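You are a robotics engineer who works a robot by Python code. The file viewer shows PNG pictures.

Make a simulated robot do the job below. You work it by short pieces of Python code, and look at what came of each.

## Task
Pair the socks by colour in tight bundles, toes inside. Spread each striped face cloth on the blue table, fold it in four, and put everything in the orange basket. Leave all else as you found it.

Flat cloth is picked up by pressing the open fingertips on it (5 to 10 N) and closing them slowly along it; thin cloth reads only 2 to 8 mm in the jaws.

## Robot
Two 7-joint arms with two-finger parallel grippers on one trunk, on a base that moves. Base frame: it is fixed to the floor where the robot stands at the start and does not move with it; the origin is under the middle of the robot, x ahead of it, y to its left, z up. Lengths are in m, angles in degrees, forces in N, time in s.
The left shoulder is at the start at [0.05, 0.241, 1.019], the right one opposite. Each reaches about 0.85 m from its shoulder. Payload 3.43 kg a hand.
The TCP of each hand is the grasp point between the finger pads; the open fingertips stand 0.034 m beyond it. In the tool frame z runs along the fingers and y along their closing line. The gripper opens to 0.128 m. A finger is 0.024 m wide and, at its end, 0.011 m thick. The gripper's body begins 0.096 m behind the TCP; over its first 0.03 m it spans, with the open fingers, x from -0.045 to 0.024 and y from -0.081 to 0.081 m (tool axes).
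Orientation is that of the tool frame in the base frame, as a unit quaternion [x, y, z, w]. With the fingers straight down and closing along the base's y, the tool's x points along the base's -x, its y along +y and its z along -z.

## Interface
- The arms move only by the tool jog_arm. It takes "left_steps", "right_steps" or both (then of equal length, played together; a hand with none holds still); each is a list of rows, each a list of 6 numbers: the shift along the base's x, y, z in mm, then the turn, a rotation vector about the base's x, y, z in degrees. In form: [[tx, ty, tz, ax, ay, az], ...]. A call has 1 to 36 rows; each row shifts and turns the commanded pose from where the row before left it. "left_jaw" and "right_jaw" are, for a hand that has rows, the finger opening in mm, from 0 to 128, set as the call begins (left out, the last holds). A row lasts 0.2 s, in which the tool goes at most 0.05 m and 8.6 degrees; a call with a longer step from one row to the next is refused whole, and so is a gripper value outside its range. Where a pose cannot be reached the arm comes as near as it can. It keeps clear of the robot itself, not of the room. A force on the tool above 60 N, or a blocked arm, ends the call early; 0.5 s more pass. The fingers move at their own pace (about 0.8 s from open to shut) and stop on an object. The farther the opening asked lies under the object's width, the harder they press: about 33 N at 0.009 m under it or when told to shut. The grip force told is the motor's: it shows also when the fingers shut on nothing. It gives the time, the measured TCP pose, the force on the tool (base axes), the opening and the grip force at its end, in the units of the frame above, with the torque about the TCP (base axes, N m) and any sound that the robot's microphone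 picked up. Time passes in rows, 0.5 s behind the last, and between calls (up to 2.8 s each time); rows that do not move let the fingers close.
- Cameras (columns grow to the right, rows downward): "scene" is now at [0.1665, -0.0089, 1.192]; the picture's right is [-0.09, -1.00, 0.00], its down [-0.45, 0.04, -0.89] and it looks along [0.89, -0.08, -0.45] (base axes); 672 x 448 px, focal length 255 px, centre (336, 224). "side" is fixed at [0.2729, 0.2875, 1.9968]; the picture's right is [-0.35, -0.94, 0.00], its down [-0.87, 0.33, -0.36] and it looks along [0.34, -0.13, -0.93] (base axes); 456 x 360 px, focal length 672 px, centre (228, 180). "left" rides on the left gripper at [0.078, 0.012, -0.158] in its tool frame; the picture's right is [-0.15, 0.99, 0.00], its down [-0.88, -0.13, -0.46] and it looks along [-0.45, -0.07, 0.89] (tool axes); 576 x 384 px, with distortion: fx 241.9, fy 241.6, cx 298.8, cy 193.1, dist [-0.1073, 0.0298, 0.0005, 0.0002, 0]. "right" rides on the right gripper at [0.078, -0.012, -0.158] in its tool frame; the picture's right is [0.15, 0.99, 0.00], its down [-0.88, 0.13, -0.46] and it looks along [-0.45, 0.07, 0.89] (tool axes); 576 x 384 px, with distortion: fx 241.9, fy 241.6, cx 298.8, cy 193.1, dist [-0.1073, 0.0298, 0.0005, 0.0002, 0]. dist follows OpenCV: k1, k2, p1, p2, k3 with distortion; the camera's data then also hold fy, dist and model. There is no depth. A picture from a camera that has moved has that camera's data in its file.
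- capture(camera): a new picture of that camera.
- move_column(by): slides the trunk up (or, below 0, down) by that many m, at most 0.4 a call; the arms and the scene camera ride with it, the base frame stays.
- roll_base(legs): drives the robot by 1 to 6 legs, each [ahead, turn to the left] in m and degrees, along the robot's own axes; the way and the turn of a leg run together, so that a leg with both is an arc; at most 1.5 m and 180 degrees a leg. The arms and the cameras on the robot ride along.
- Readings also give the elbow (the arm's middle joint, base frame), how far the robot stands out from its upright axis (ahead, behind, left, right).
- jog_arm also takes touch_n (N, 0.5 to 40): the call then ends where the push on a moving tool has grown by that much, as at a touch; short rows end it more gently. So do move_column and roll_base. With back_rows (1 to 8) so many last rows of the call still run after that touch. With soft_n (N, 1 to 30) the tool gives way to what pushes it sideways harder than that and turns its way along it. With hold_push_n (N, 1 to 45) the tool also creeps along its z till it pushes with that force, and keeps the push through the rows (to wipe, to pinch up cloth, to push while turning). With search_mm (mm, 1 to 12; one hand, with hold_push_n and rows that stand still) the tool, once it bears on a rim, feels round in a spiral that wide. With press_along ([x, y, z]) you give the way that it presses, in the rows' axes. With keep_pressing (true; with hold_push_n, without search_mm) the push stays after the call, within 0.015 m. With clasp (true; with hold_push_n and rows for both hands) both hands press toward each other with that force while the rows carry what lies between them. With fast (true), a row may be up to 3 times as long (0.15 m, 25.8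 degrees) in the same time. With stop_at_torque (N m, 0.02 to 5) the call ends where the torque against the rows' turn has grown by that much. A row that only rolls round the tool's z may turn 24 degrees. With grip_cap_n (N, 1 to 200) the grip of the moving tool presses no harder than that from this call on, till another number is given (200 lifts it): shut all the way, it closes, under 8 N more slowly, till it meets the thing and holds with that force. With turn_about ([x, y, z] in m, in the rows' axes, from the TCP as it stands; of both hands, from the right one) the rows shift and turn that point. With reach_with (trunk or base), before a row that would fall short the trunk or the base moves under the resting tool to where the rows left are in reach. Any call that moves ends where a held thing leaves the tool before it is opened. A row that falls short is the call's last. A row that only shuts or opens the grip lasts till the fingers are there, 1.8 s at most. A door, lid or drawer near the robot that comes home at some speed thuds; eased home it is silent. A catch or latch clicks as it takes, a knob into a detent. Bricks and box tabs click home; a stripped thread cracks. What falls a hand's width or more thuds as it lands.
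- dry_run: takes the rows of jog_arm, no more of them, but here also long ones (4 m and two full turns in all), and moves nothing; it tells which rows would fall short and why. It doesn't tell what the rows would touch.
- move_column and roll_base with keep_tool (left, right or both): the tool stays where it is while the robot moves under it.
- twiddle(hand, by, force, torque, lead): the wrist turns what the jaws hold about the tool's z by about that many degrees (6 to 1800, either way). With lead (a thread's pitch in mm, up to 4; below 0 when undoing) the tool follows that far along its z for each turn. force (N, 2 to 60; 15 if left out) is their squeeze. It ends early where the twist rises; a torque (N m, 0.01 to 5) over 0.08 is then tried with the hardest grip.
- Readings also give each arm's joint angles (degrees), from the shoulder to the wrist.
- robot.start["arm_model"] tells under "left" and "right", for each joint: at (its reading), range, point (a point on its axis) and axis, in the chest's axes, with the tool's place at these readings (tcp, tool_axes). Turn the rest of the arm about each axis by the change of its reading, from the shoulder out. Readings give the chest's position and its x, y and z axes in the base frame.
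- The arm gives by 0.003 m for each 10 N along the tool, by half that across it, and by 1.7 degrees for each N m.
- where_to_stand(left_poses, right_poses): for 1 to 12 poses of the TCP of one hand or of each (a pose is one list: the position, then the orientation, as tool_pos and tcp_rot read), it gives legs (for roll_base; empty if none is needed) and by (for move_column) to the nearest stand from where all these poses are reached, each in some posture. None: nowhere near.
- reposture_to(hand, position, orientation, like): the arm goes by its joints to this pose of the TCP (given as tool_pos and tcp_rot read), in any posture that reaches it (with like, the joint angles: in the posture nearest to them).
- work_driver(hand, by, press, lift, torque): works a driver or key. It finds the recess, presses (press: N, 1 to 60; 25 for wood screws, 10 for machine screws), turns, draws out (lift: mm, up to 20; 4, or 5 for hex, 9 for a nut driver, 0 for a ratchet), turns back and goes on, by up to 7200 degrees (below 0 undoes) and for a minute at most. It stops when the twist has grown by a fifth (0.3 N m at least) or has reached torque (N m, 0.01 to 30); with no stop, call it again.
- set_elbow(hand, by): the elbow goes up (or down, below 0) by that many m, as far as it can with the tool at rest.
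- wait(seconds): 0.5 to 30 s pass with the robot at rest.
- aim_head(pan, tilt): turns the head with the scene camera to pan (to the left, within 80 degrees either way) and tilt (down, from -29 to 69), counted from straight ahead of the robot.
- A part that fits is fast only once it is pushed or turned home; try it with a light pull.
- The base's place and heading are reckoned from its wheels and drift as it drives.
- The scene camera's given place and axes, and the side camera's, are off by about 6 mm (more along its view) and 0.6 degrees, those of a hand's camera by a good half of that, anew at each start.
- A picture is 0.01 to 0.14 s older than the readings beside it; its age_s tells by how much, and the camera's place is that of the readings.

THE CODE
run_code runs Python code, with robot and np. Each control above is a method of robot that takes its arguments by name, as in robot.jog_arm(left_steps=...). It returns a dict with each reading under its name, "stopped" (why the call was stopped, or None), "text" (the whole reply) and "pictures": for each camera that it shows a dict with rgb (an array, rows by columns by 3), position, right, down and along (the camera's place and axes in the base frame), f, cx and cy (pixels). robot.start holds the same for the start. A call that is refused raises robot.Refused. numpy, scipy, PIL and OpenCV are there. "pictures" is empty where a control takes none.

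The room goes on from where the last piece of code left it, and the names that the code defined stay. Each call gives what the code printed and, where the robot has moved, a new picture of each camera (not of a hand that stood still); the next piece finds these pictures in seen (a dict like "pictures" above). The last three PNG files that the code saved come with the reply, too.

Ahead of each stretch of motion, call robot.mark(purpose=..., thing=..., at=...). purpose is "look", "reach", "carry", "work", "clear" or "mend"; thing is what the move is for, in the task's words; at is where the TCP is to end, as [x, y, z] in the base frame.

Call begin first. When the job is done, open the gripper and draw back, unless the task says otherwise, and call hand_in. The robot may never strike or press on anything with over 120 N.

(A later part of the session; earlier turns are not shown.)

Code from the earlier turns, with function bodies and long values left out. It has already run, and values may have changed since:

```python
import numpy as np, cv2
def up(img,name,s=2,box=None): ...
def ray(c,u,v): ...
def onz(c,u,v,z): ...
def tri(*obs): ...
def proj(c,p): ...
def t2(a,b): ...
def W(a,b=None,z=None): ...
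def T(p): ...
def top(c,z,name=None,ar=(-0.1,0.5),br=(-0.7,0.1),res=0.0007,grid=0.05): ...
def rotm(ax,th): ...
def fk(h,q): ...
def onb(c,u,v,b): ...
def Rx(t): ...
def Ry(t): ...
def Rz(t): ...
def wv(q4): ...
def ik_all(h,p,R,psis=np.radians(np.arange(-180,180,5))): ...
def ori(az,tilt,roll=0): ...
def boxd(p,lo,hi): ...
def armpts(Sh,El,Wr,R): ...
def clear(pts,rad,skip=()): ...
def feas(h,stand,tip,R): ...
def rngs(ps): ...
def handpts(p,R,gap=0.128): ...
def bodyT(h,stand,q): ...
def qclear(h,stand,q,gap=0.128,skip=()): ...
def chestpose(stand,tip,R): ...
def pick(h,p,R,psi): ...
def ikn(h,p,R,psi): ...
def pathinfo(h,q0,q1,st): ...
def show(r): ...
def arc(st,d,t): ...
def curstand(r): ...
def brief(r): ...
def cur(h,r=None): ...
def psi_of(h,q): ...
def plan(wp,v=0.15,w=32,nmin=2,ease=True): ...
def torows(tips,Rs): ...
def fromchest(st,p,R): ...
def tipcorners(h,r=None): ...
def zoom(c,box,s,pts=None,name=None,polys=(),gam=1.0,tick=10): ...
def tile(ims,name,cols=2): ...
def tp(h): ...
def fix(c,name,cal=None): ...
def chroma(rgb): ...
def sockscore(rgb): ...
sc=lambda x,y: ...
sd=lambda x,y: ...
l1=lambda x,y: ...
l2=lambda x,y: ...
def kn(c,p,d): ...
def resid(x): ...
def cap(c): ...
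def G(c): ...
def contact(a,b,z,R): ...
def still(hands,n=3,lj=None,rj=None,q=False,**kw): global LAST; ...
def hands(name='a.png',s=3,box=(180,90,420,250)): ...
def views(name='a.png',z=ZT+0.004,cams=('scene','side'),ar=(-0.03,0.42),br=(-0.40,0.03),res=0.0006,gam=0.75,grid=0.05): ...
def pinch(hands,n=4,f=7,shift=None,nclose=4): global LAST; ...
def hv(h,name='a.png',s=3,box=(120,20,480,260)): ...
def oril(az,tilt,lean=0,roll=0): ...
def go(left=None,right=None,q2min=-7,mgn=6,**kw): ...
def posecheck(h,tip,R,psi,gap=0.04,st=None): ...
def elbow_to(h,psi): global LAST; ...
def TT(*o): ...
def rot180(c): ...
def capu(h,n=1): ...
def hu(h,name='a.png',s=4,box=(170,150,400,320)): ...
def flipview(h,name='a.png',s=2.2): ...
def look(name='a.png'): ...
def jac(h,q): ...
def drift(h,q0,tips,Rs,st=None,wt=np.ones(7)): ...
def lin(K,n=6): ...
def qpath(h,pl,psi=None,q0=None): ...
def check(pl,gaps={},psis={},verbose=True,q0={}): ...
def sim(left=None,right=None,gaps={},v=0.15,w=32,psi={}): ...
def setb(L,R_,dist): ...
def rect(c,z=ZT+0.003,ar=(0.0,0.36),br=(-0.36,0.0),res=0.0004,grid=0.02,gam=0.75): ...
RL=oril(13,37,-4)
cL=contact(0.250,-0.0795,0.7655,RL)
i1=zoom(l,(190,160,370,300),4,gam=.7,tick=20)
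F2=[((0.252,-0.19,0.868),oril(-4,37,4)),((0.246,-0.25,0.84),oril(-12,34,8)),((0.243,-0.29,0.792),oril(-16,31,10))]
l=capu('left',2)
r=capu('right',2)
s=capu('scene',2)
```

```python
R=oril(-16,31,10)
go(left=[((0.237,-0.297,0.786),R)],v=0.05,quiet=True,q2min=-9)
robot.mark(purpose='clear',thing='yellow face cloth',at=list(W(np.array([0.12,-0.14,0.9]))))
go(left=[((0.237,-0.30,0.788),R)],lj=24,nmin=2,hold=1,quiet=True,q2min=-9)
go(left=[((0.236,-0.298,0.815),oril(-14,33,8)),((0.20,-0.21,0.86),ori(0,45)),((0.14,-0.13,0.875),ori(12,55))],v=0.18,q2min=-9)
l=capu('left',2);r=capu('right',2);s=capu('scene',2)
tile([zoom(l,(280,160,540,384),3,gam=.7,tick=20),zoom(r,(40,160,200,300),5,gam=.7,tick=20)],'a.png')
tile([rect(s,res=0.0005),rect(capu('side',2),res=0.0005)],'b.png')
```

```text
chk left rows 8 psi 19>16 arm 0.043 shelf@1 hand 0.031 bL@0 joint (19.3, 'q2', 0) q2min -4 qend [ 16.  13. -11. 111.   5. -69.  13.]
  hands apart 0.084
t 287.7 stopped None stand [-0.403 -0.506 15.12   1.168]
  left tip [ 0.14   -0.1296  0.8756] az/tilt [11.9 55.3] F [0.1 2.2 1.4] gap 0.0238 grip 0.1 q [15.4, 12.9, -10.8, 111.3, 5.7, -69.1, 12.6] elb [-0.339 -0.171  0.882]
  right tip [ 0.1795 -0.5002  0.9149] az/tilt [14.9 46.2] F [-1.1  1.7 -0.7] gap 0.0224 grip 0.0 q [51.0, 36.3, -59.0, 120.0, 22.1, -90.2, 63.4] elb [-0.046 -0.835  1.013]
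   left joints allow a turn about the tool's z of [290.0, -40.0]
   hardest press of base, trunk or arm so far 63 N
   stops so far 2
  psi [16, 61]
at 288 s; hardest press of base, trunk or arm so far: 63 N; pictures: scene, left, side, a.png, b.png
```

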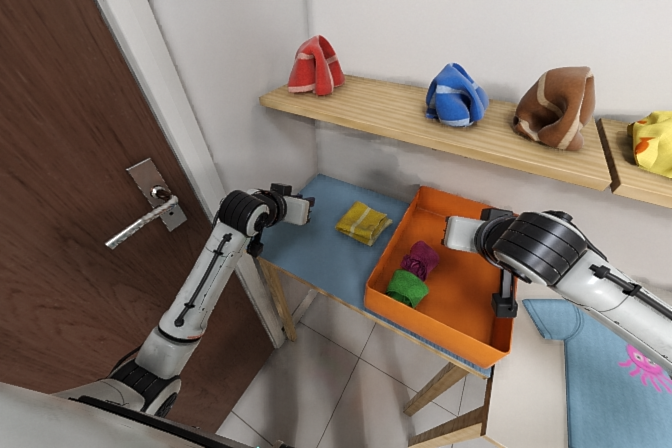

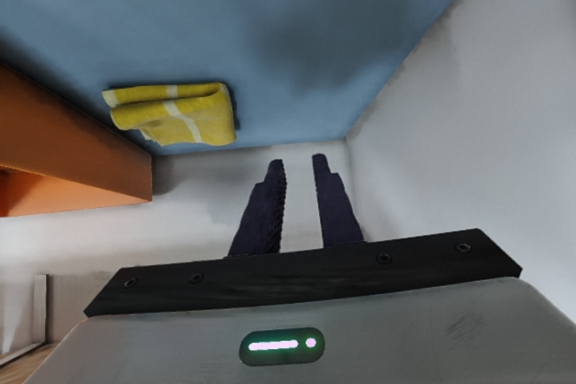

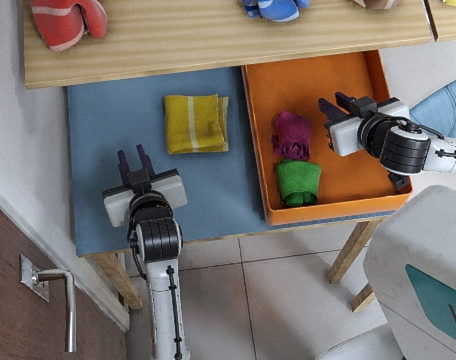

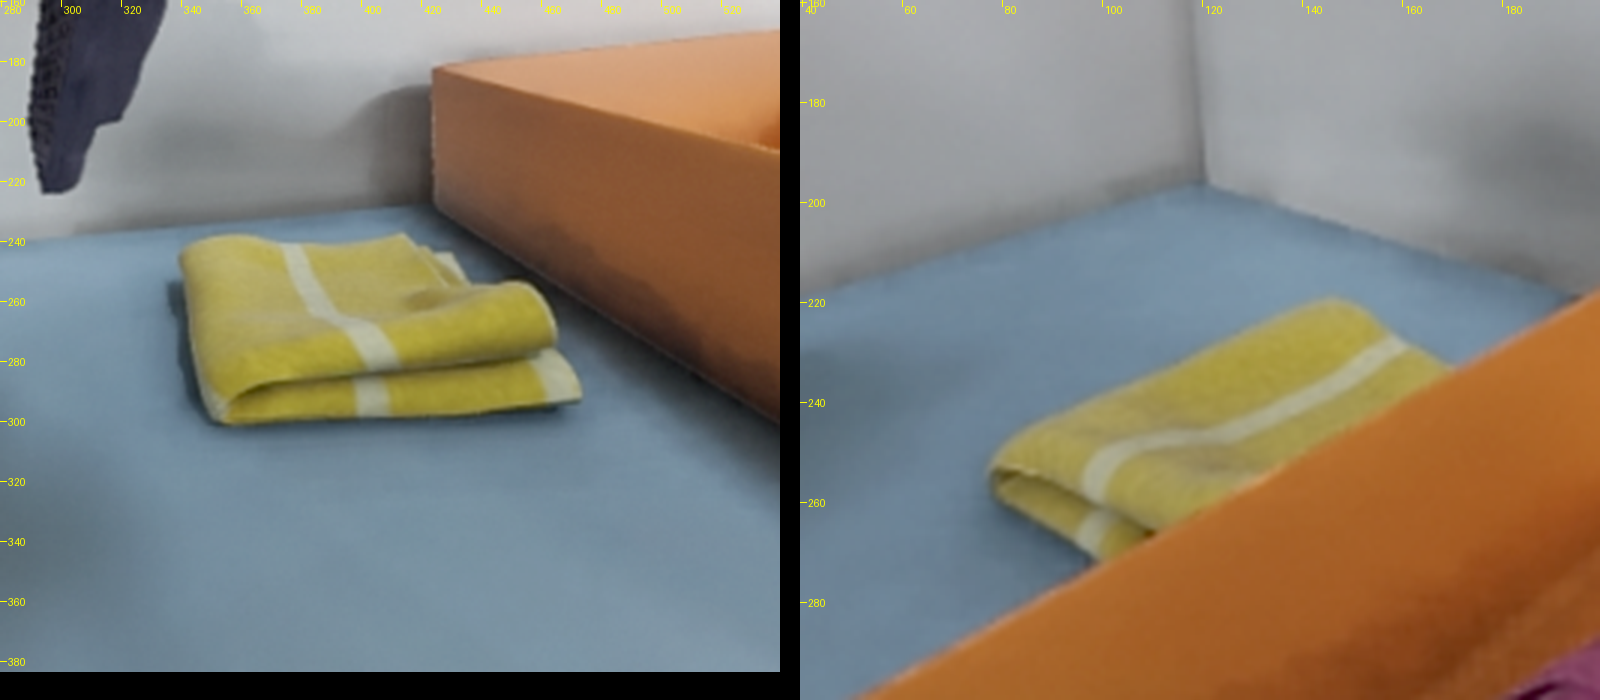

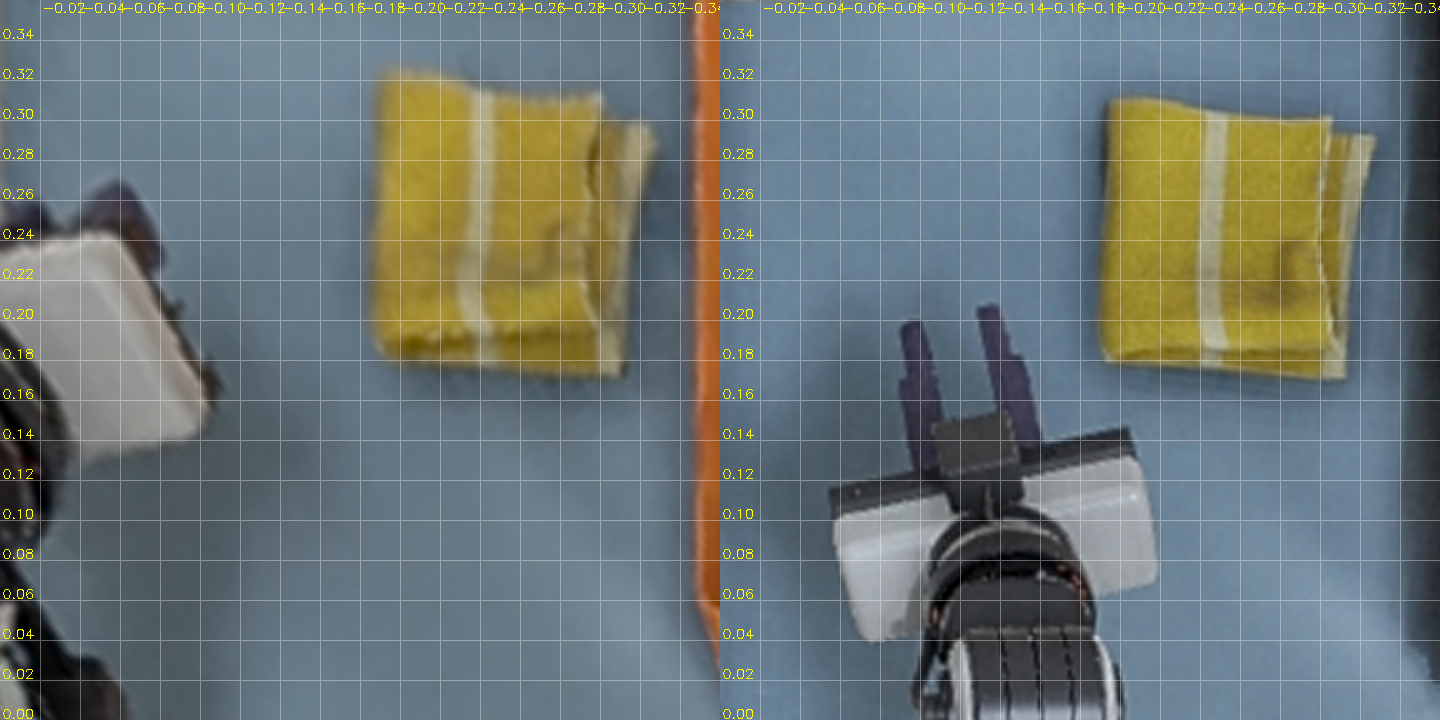

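```python
for az,tl_,ln in((0,32,5),(3,32,6),(-5,35,6),(8,30,5),(0,38,6),(-8,38,6)):
    R=oril(az,tl_,ln);print(az,tl_,ln,posecheck('right',contact(0.228,-0.299,0.7645,R),R,58,gap=0.046))
for p in((0.315,-0.475),(0.315,-0.595),(0.20,-0.595),(0.085,-0.595)):
  for az,tl_ in((0,35),(5,28)):
    print(p,az,tl_,posecheck('right',(*p,0.785),ori(az,tl_),62,gap=0.03))
for a,tl_ in((0.24,50),(0.24,58),(0.21,50),(0.27,62)):
    print('carry',a,tl_,posecheck('right',(a,-0.37,0.95),ori(8,tl_),60,gap=0.01))
```

```text
0 32 5 (array([ 63., -11., -71.,  41.,  26., -68.,  72.]), (0.056, 'bL'), (0.013, 'bL'))
3 32 6 (array([ 62.,  -8., -71.,  45.,  27., -67.,  70.]), (0.052, 'bL'), (0.009, 'bL'))
-5 35 6 (array([ 62., -12., -72.,  41.,  21., -69.,  81.]), (0.055, 'bL'), (0.014, 'bL'))
8 30 5 (array([ 63.,  -8., -70.,  44.,  31., -66.,  62.]), (0.045, 'shelf'), (0.008, 'bL'))
0 38 6 (array([ 60.,  -8., -73.,  48.,  18., -69.,  79.]), (0.046, 'bL'), (0.01, 'bL'))
-8 38 6 (array([ 61., -14., -73.,  39.,  17., -70.,  86.]), (0.055, 'bL'), (0.009, 'bL'))
(0.315, -0.475) 0 35 (array([ 60.,  15., -66.,  63.,  27., -71.,  62.]), (0.017, 'shelf'), (0.048, 'bL'))
(0.315, -0.475) 5 28 (array([ 63.,  14., -65.,  57.,  37., -71.,  50.]), (-0.003, 'shelf'), (0.06, 'bL'))
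(0.315, -0.595) 0 35 (array([ 51.,  33., -57.,  79.,  29., -70.,  55.]), (0.017, 'shelf'), (0.0, 'bR'))
(0.315, -0.595) 5 28 (array([ 55.,  32., -56.,  72.,  39., -72.,  44.]), (-0.002, 'shelf'), (-0.002, 'bR'))
(0.2, -0.595) 0 35 (array([ 39.,  41., -56., 107.,  22., -83.,  68.]), (0.059, 'bR'), (0.0, 'bR'))
(0.2, -0.595) 5 28 (array([ 42.,  41., -53., 103.,  33., -83.,  58.]), (0.06, 'shelf'), (-0.002, 'bR'))
(0.085, -0.595) 0 35 (array([ 32.,  45., -62., 128.,  14., -94.,  81.]), (0.057, 'bF'), (0.0, 'bR'))
(0.085, -0.595) 5 28 (array([ 32.,  46., -56., 126.,  26., -92.,  72.]), (0.065, 'bF'), (-0.002, 'bR'))
carry 0.24 50 (array([ 65.,  10., -67.,  89.,  16., -91.,  69.]), (0.036, 'shelf'), (-0.0, 'shelf'))
carry 0.24 58 (array([ 62.,  11., -69.,  92.,   5., -89.,  72.]), (0.054, 'shelf'), (0.02, 'shelf'))
carry 0.21 50 (array([ 64.,  10., -68.,  94.,  15., -96.,  72.]), (0.066, 'shelf'), (0.029, 'shelf'))
carry 0.27 62 (array([ 61.,  11., -69.,  88.,   1., -83.,  72.]), (0.036, 'shelf'), (0.013, 'shelf'))
at 288 s; hardest press of base, trunk or arm so far: 63 N; pictures: none, as the robot has not moved
```

```python
RR=oril(0,35,6);cR=contact(0.229,-0.2995,0.7665,RR)
RW=[((0.205,-0.34,0.895),oril(6,39,3)),((0.228,-0.298,0.83),RR),(cR+[0,0,0.008],RR)]
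robot.mark(purpose='reach',thing='yellow face cloth',at=list(W(cR-0.034*RR[:,2])))
pl=sim(None,RW,gaps={'right':46})
LW=[((0.125,-0.12,0.89),ori(14,58)),((0.115,-0.11,0.90),ori(16,60)),((0.11,-0.105,0.905),ori(17,61))]
pl=sim(LW,RW,gaps={'right':46})
```

```text
chk right rows 11 psi 61>50 arm 0.046 shelf@7 hand 0.012 bL@11 joint (13.3, 'q2', 11) q2min -10 qend [ 59. -10. -64.  47.  16. -71.  73.]
  hands apart 0.038
  chk left rows 11 psi 16>16 arm 0.064 handle@11 hand 0.029 handle@11 joint (24.2, 'q4', 11) q2min 13 qend [  9.  13.  -8. 120.   1. -67.  16.]
  chk right rows 11 psi 61>50 arm 0.046 shelf@7 hand 0.012 bL@11 joint (13.3, 'q2', 11) q2min -10 qend [ 59. -10. -64.  47.  16. -71.  73.]
  hands apart 0.060
at 288 s; hardest press of base, trunk or arm so far: 63 N; pictures: none, as the robot has not moved
```

```python
go(right=RW,rj=46,v=0.17)
r=capu('right',2);zoom(r,(130,150,380,330),5,gam=.7,tick=20,name='a.png');
```

```text
chk right rows 10 psi 61>50 arm 0.046 shelf@6 hand 0.012 bL@10 joint (13.3, 'q2', 10) q2min -10 qend [ 59. -10. -64.  47.  16. -71.  73.]
  hands apart 0.038
t 290.1 stopped None stand [-0.403 -0.505 15.126  1.169]
  left tip [ 0.1405 -0.1304  0.8756] az/tilt [11.9 55.3] F [-0.7  2.6  0.6] gap 0.0238 grip 0.2 q [15.3, 12.7, -10.9, 111.1, 5.5, -68.9, 12.6] elb [-0.339 -0.172  0.882]
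  right tip [ 0.2374 -0.3     0.7808] az/tilt [ 8.8 35.4] F [-0.1  1.5  0.9] gap 0.0462 grip 0.7 q [57.9, -9.8, -62.5, 47.6, 14.7, -70.7, 71.7] elb [-0.058 -0.589  1.016]
   right joints allow a turn about the tool's z of [80.0, -260.0]
   hardest press of base, trunk or arm so far 63 N
   stops so far 2
  psi [16, 48]
at 290 s; hardest press of base, trunk or arm so far: 63 N; pictures: scene, right, side, a.png
```

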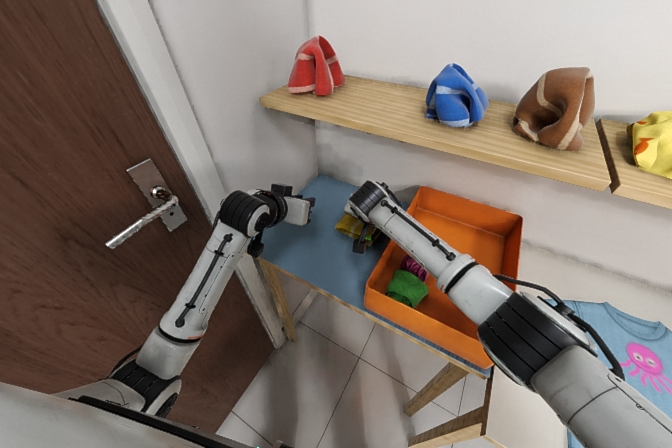

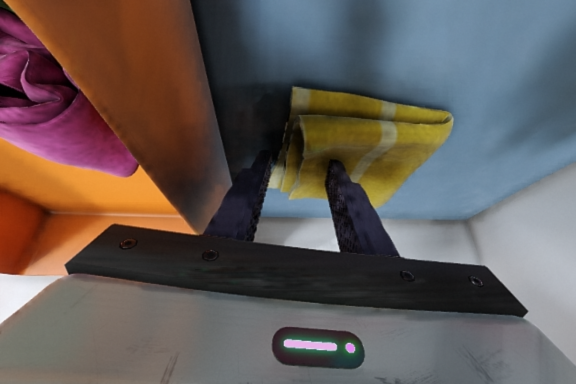

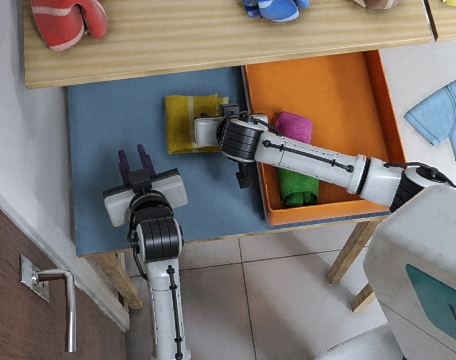

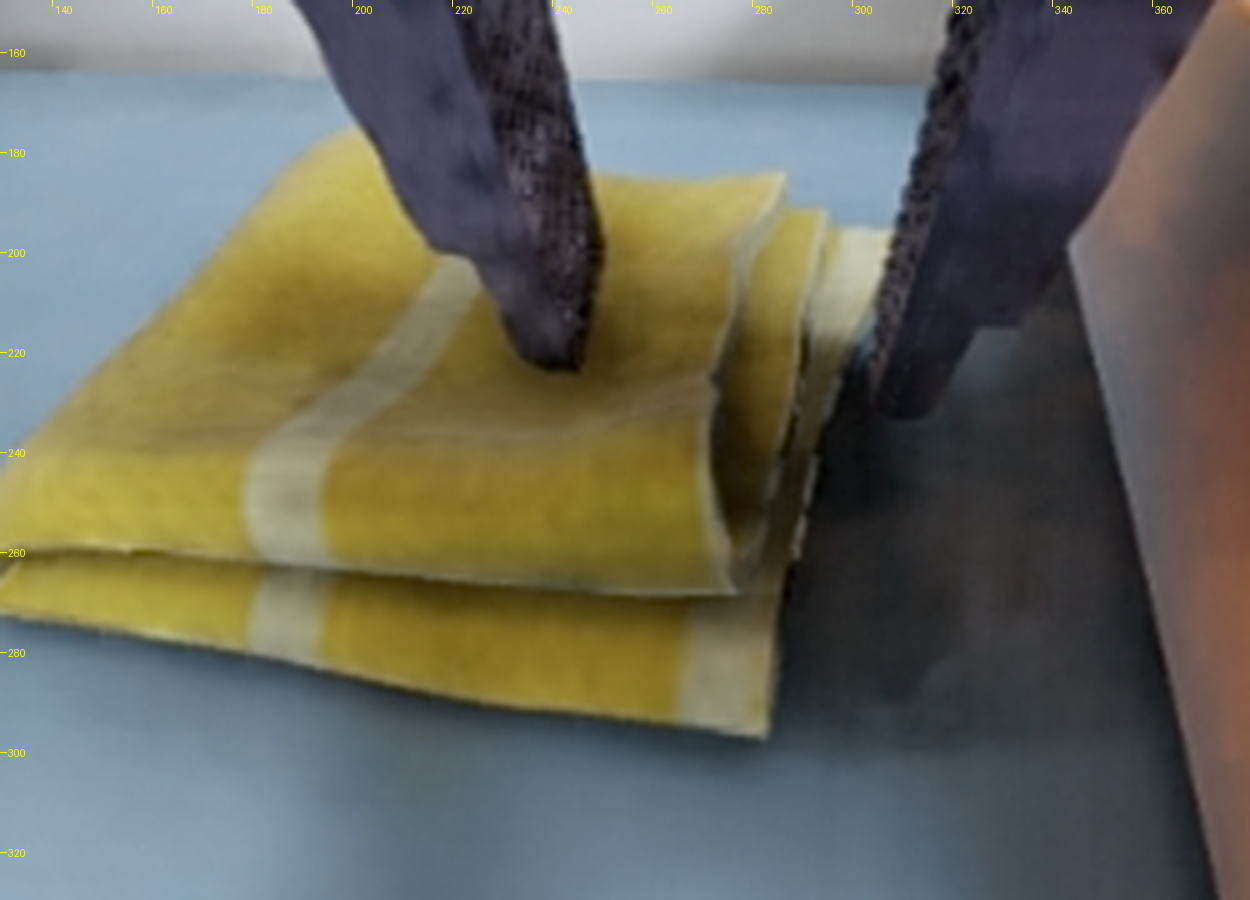

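```python
go(right=[(cR+[0,0.003,0.001],RR)],v=0.05,quiet=True)
pinch(['right'],n=3,f=8,shift={'right':np.array([0,0.016,0])},nclose=7)
r=capu('right',2);zoom(r,(130,150,380,330),5,gam=.7,tick=20,name='a.png');
```

```text
pressed [('right', array([ 0.2385, -0.2971,  0.7738]), 6.2)]
t 293.5 stopped None stand [-0.404 -0.506 15.126  1.169]
  left tip [ 0.1399 -0.1305  0.8761] az/tilt [11.9 55.3] F [-0.5  2.6  1.2] gap 0.0238 grip 0.0 q [15.3, 12.7, -10.9, 111.1, 5.5, -68.9, 12.6] elb [-0.339 -0.172  0.882]
  right tip [ 0.2384 -0.2773  0.7753] az/tilt [ 9.6 36.1] F [-0.2  2.4  8.9] gap 0.0099 grip 18.9 q [59.6, -15.5, -62.2, 37.4, 13.8, -65.6, 72.0] elb [-0.069 -0.561  1.029]
   right joints allow a turn about the tool's z of [0.0, -260.0]
   hardest press of base, trunk or arm so far 63 N
   stops so far 2
at 293 s; hardest press of base, trunk or arm so far: 63 N; pictures: scene, right, side, a.png
```

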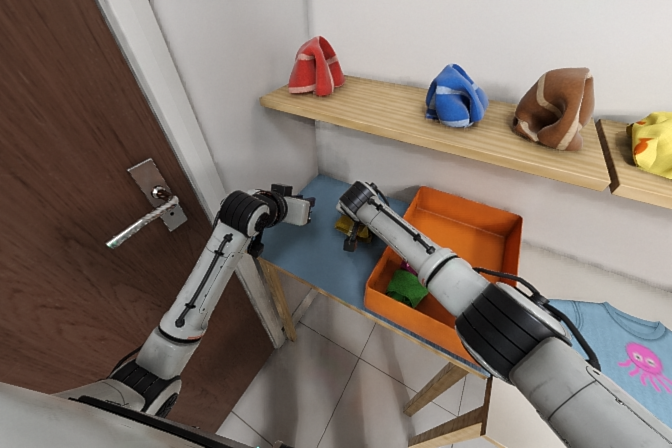

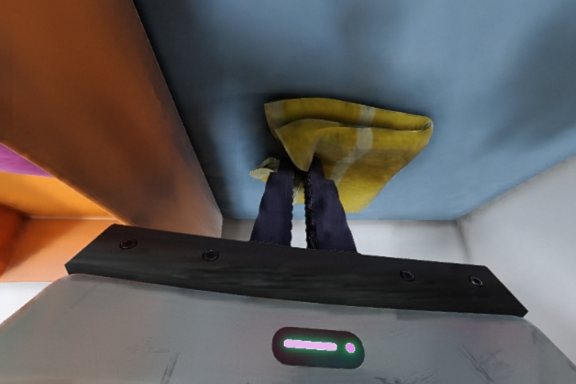

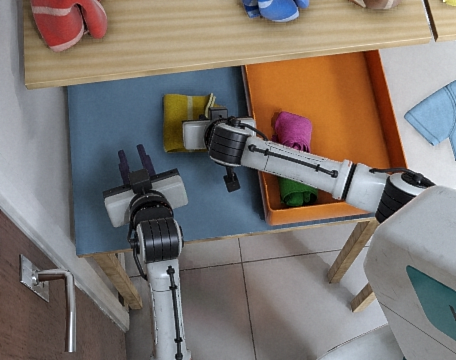

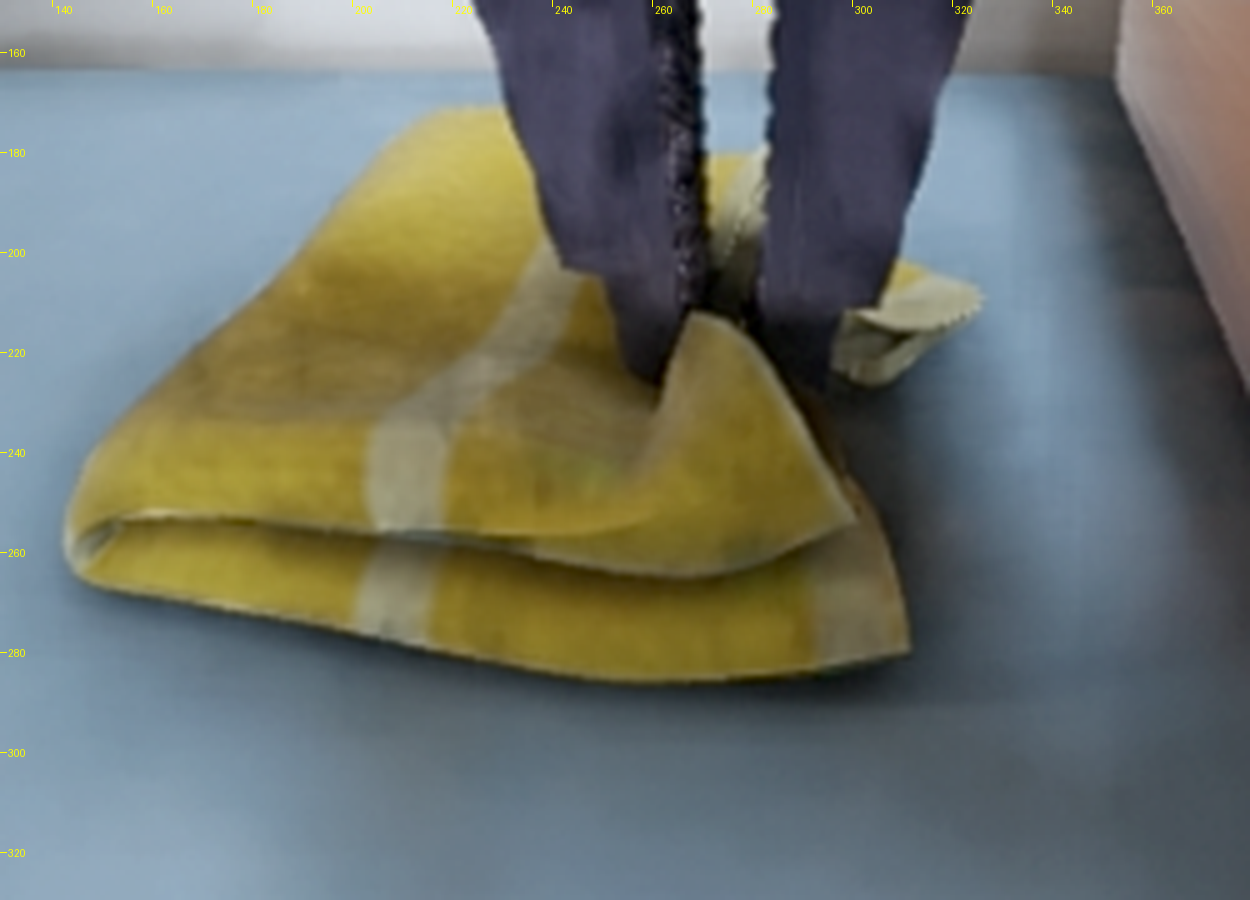

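```python
robot.mark(purpose='carry',thing='yellow face cloth',at=list(W(np.array([0.295,-0.475,0.815]))))
go(right=[((0.23,-0.28,0.83),oril(3,39,3)),((0.215,-0.305,0.92),ori(5,47))],v=0.13)
r=capu('right',2);l=capu('left',2);s=capu('scene',2)
tile([zoom(r,(150,170,400,384),3,gam=.7,tick=20),zoom(l,(350,60,576,274),3,gam=.7,tick=20)],'a.png')
```

```text
chk right rows 7 psi 47>53 arm 0.056 shelf@5 hand 0.017 bL@0 joint (7.4, 'q2', 0) q2min -16 qend [ 63.  -5. -65.  73.  10. -91.  71.]
  hands apart 0.015
t 295.2 stopped None stand [-0.403 -0.505 15.12   1.169]
  left tip [ 0.1405 -0.1303  0.8756] az/tilt [11.9 55.3] F [-0.2  2.4  2.1] gap 0.0238 grip 0.1 q [15.4, 12.7, -10.9, 111.2, 5.5, -69.0, 12.6] elb [-0.339 -0.172  0.882]
  right tip [ 0.2144 -0.3098  0.9128] az/tilt [ 3.5 46.6] F [ 0.9  1.2 -2.1] gap 0.0088 grip 22.6 q [62.5, -4.8, -65.6, 73.2, 9.4, -92.0, 70.9] elb [-0.037 -0.611  1.034]
   right joints allow a turn about the tool's z of [80.0, -280.0]
   hardest press of base, trunk or arm so far 63 N
   stops so far 2
  psi [16, 53]
at 296 s; hardest press of base, trunk or arm so far: 63 N; pictures: scene, right, side, a.png
```

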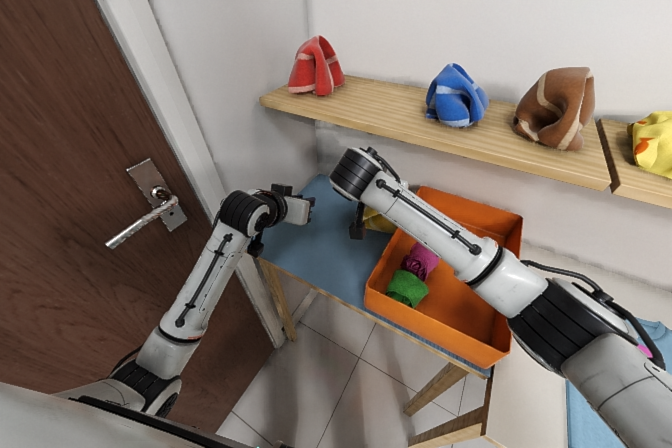

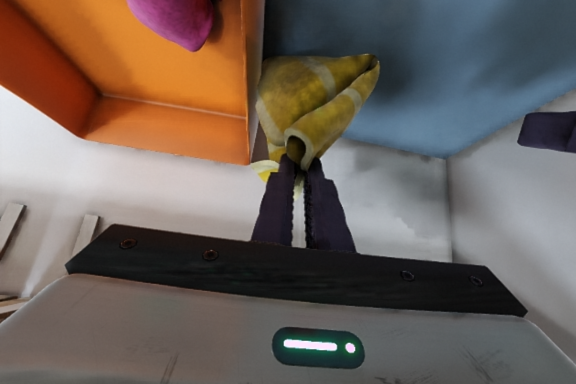

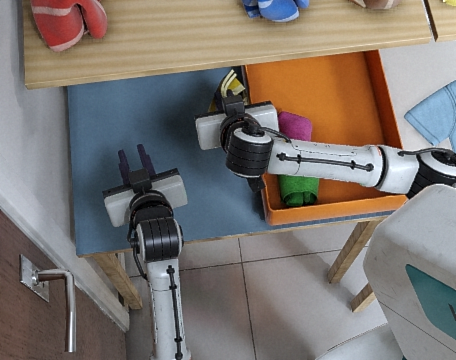

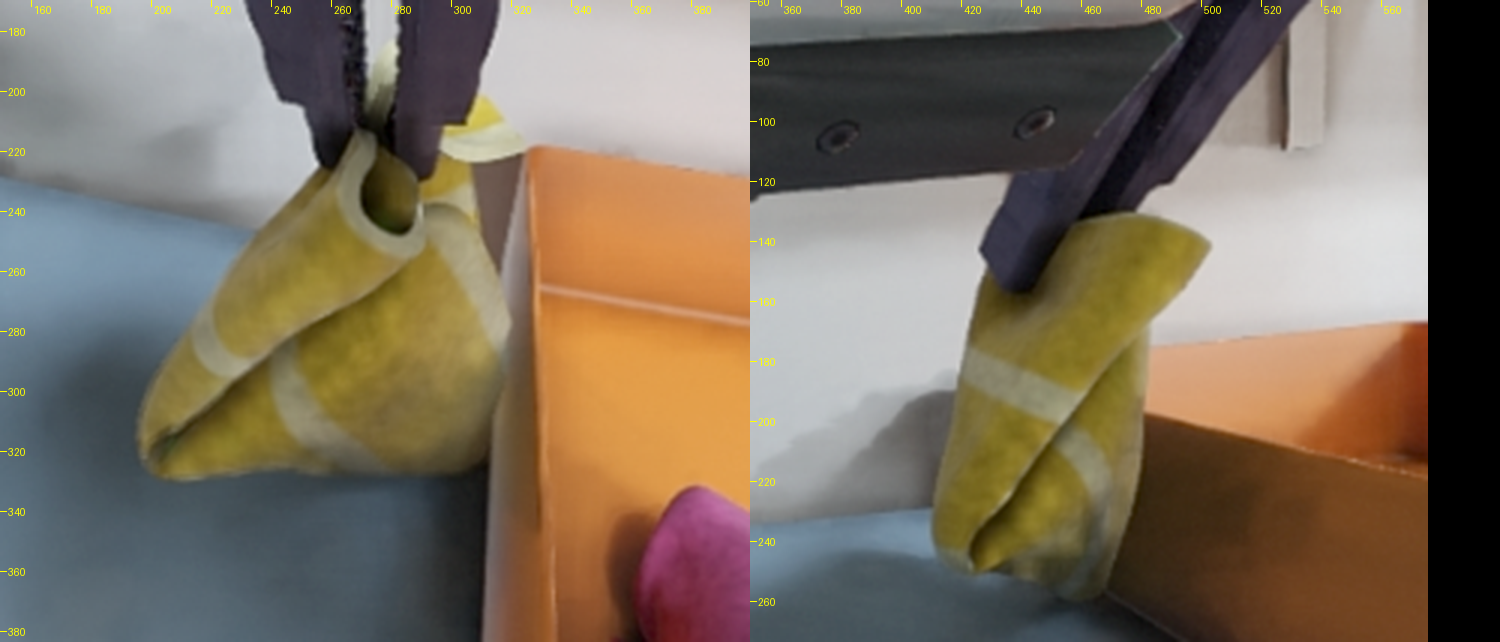

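```python
r=capu('right',6);l=capu('left',6);s=capu('scene',6);d=capu('side',6)
tile([zoom(r,(185,175,345,340),5,gam=.6,tick=20),zoom(l,(395,110,525,275),5,gam=.6,tick=20),zoom(d,(195,55,265,125),11,gam=.7,tick=10),zoom(s,(350,185,420,255),11,gam=.6,tick=10)],'a.png',cols=2)
```

```text
at 296 s; hardest press of base, trunk or arm so far: 63 N; pictures: a.png
```

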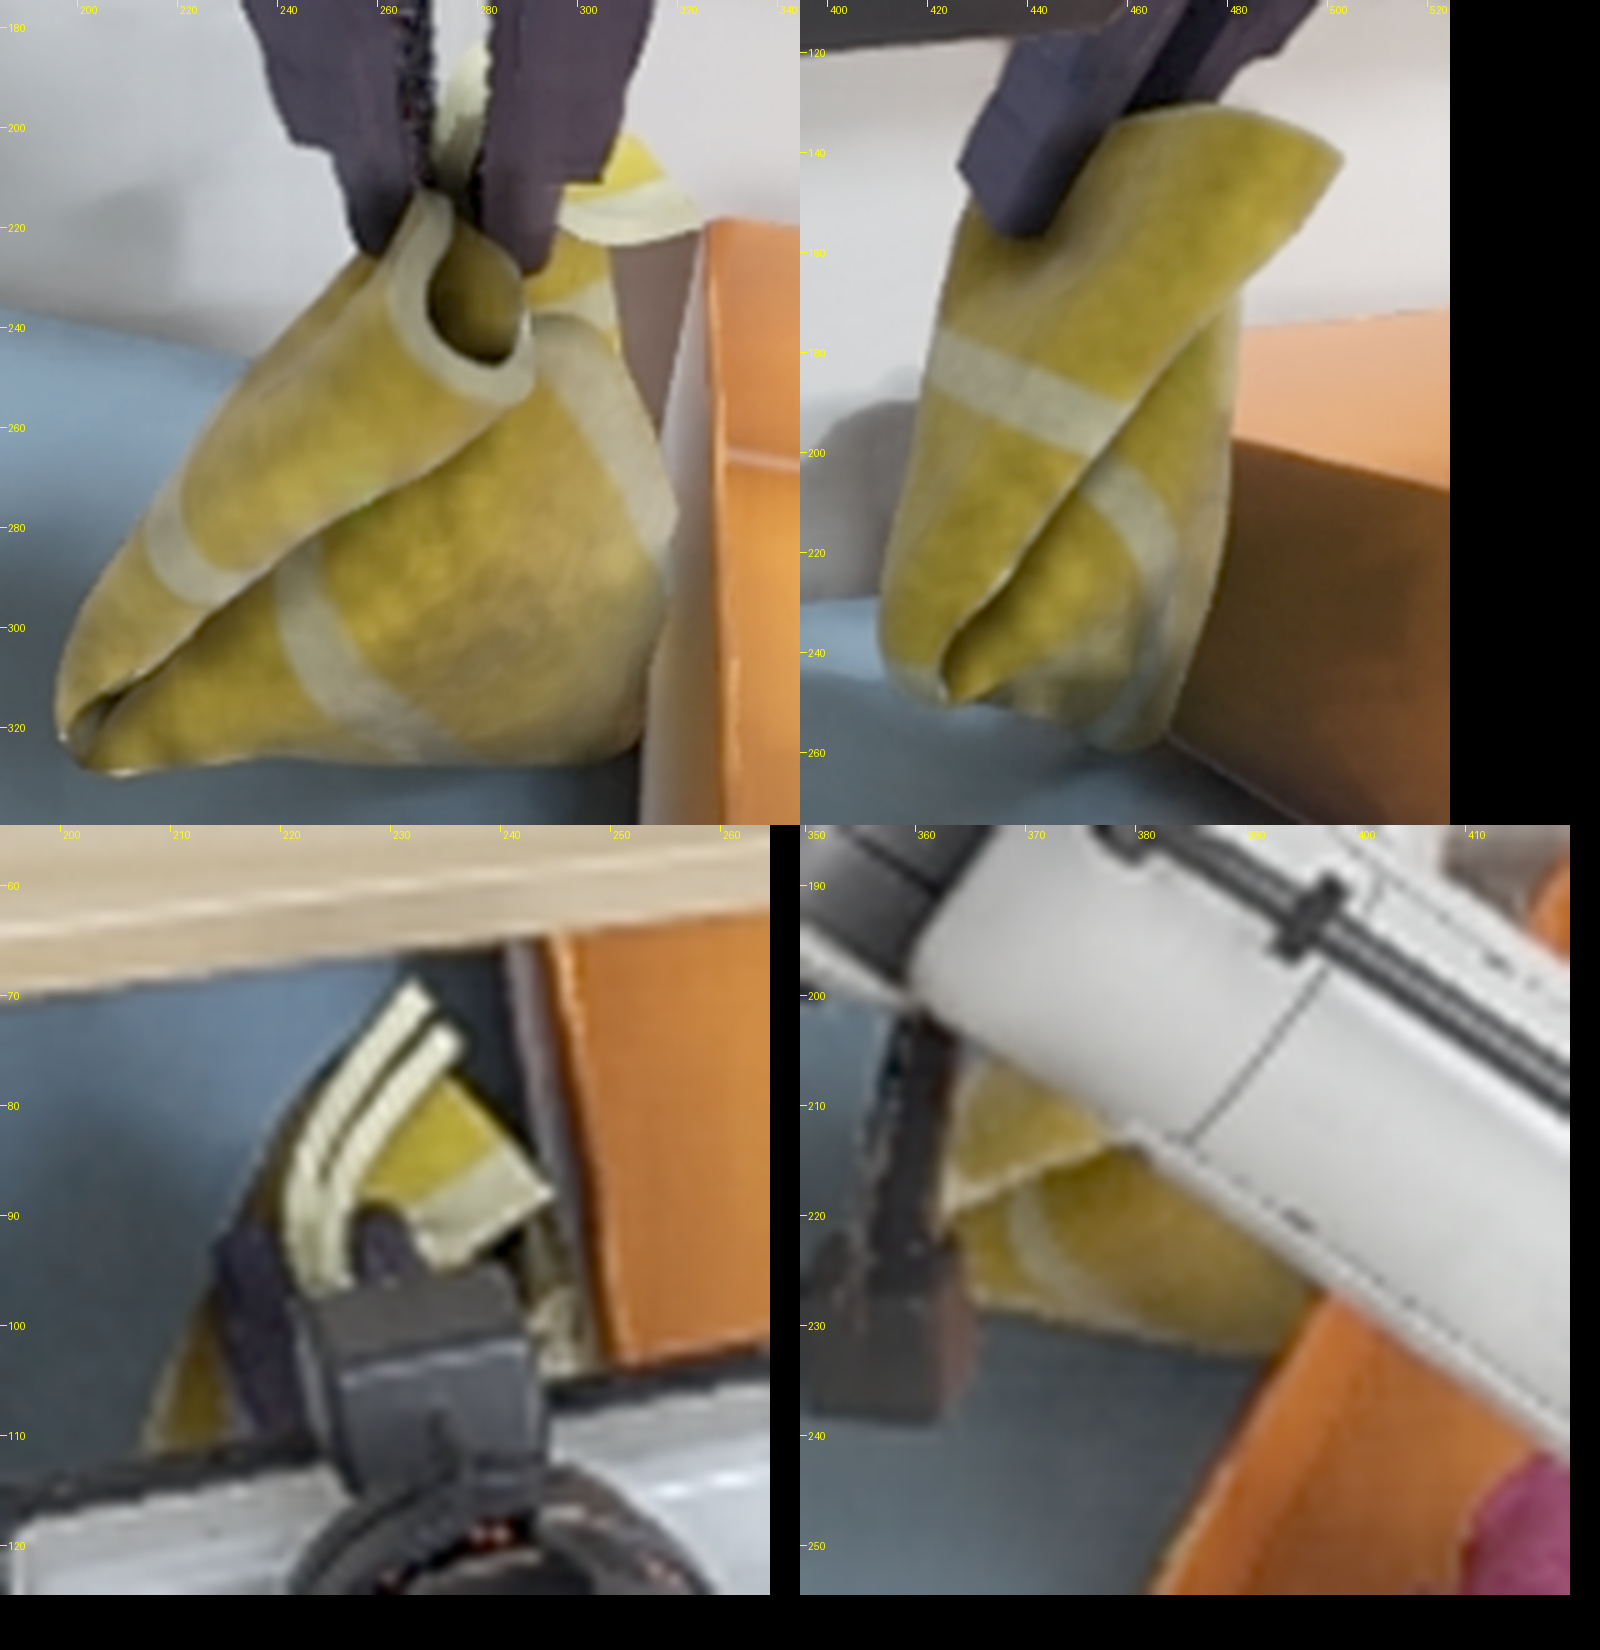

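```python
print('low',TT((r,272,327),(l,456,259)),'O',TT((r,201,325),(l,423,249)),'hem',TT((r,320,277),(l,481,200)))
C1=[((0.175,-0.315,0.975),ori(8,56)),((0.155,-0.37,1.012),ori(8,62)),((0.16,-0.50,1.005),ori(5,62)),((0.225,-0.56,0.96),ori(2,62)),((0.295,-0.565,0.925),ori(0,62))]
C2=[((0.305,-0.52,0.89),ori(0,56)),((0.308,-0.43,0.858),ori(0,48))]
C3=[((0.311,-0.445,0.83),oril(0,43,2)),((0.314,-0.472,0.79),oril(0,38,4))]
sim(None,C1);sim(None,C1+C2);sim(None,C1+C2+C3);
```

```text
low (array([ 0.2135, -0.3194,  0.7869]), [0.0025, 0.0025]) O (array([ 0.1682, -0.2628,  0.8211]), [0.0, 0.0]) hem (array([ 0.2272, -0.3567,  0.8495]), [0.0018, 0.0018])
  chk right rows 17 psi 53>66 arm 0.033 shelf@17 hand 0.027 shelf@17 joint (5.5, 'q6', 8) q2min -5 qend [ 52.  39. -63. 105.   3. -79.  75.]
  hands apart 0.029
  chk right rows 22 psi 53>58 arm 0.023 shelf@22 hand 0.025 shelf@15 joint (5.5, 'q6', 8) q2min -5 qend [ 59.  12. -65.  73.  11. -78.  70.]
  hands apart 0.029
  chk right rows 24 psi 53>57 arm 0.015 shelf@22 hand 0.026 shelf@15 joint (5.6, 'q6', 8) q2min -5 qend [ 55.  17. -61.  68.  21. -69.  64.]
  hands apart 0.029
at 296 s; hardest press of base, trunk or arm so far: 63 N; pictures: none, as the robot has not moved
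```

```python
C1=[((0.18,-0.315,0.972),ori(10,58)),((0.16,-0.37,1.008),ori(14,67)),((0.165,-0.50,1.0),ori(8,65)),((0.23,-0.55,0.96),ori(2,62)),((0.295,-0.555,0.93),ori(0,62))]
go(right=C1,v=0.14)
r=capu('right',3);s=capu('scene',3);d=capu('side',3)
tile([zoom(r,(150,170,400,384),3.5,gam=.7,tick=20),zoom(d,(270,40,400,150),7,gam=.7,tick=10)],'a.png')
```

```text
chk right rows 17 psi 53>67 arm 0.029 shelf@17 hand 0.023 shelf@17 joint (12.9, 'q6', 9) q2min -5 qend [ 54.  37. -64. 105.   3. -80.  75.]
  hands apart 0.029
t 300.3 stopped None stand [-0.403 -0.505 15.12   1.17 ]
  left tip [ 0.1405 -0.1305  0.8755] az/tilt [11.9 55.3] F [-0.4  3.4  1.1] gap 0.0238 grip 0.0 q [15.3, 12.7, -10.9, 111.1, 5.5, -68.9, 12.6] elb [-0.339 -0.172  0.882]
  right tip [ 0.2954 -0.5545  0.93  ] az/tilt [ 0.5 62.1] F [-1.4  1.1 -1.4] gap 0.0088 grip 22.9 q [52.7, 37.2, -63.5, 104.9, 2.9, -79.6, 74.4] elb [-0.044 -0.837  1.021]
   right joints allow a turn about the tool's z of [160.0, -300.0]
   hardest press of base, trunk or arm so far 63 N
   stops so far 2
  psi [16, 66]
at 301 s; hardest press of base, trunk or arm so far: 63 N; pictures: scene, right, side, a.png
```

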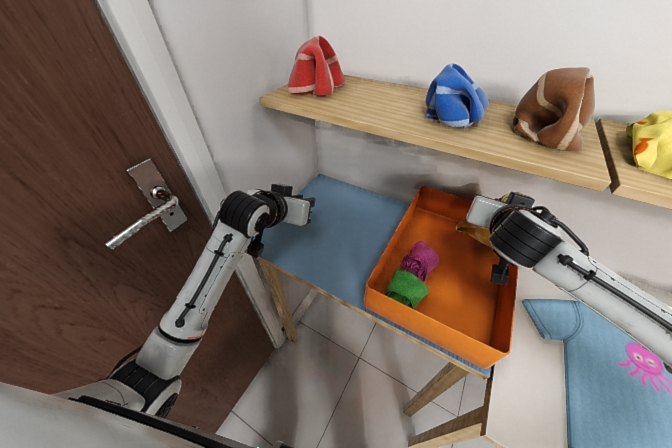

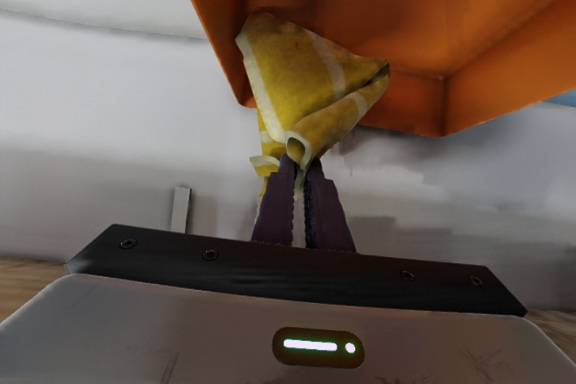

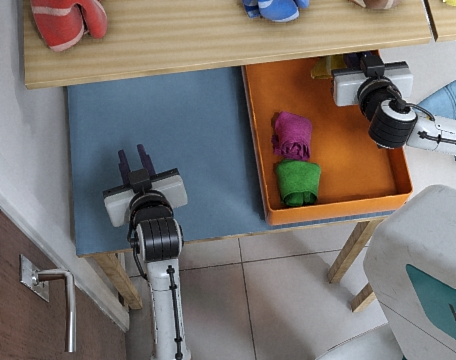

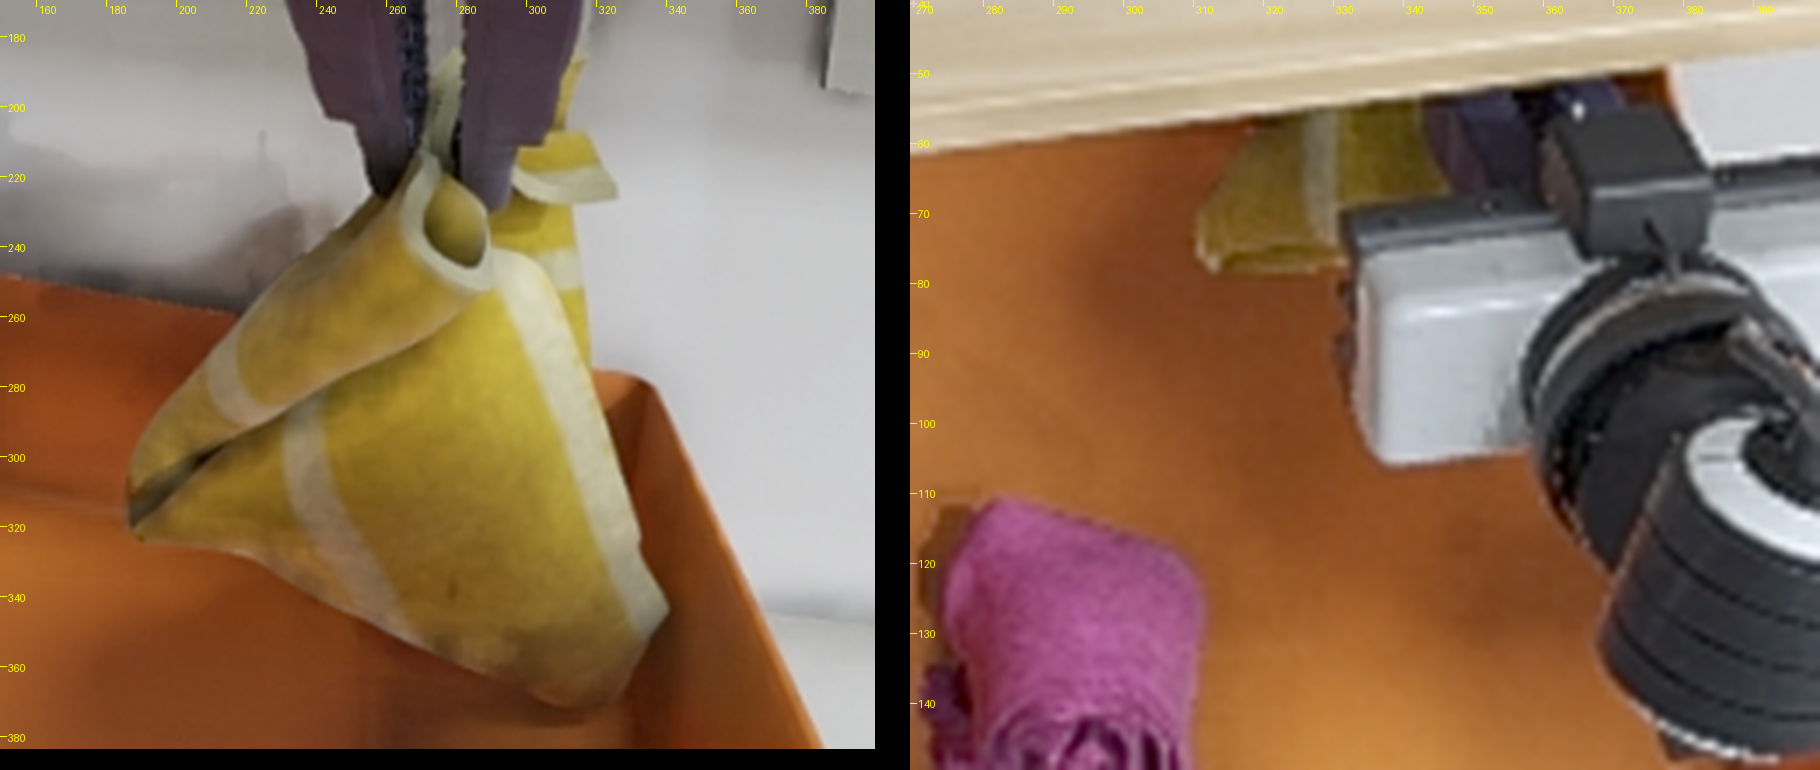

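```python
C2=[((0.31,-0.53,0.895),ori(0,57)),((0.31,-0.485,0.862),ori(0,50)),((0.308,-0.445,0.835),ori(0,44))]
go(right=C2,v=0.09)
r=capu('right',3);s=capu('scene',3);d=capu('side',3)
tile([zoom(r,(150,150,420,384),3.5,gam=.7,tick=20),zoom(d,(240,40,370,150),7,gam=.7,tick=10)],'a.png')
```

```text
chk right rows 10 psi 66>58 arm 0.017 shelf@10 hand 0.023 shelf@0 joint (35.5, 'q6', 0) q2min 14 qend [ 58.  14. -64.  72.  15. -76.  68.]
  hands apart 0.173
t 303.3 stopped None stand [-0.403 -0.506 15.12   1.17 ]
  left tip [ 0.1405 -0.1305  0.8756] az/tilt [11.9 55.3] F [-0.   3.2  1.7] gap 0.0238 grip 0.0 q [15.3, 12.7, -10.9, 111.1, 5.5, -68.9, 12.6] elb [-0.339 -0.172  0.882]
  right tip [ 0.3077 -0.4452  0.8355] az/tilt [-0.2 43.9] F [ 0.6 -0.8 -2.2] gap 0.0088 grip 22.4 q [58.7, 13.7, -65.1, 71.8, 15.7, -76.3, 68.3] elb [-0.021 -0.71   1.018]
   right joints allow a turn about the tool's z of [140.0, -280.0]
   hardest press of base, trunk or arm so far 63 N
   stops so far 2
  psi [16, 59]
at 303 s; hardest press of base, trunk or arm so far: 63 N; pictures: scene, right, side, a.png
```

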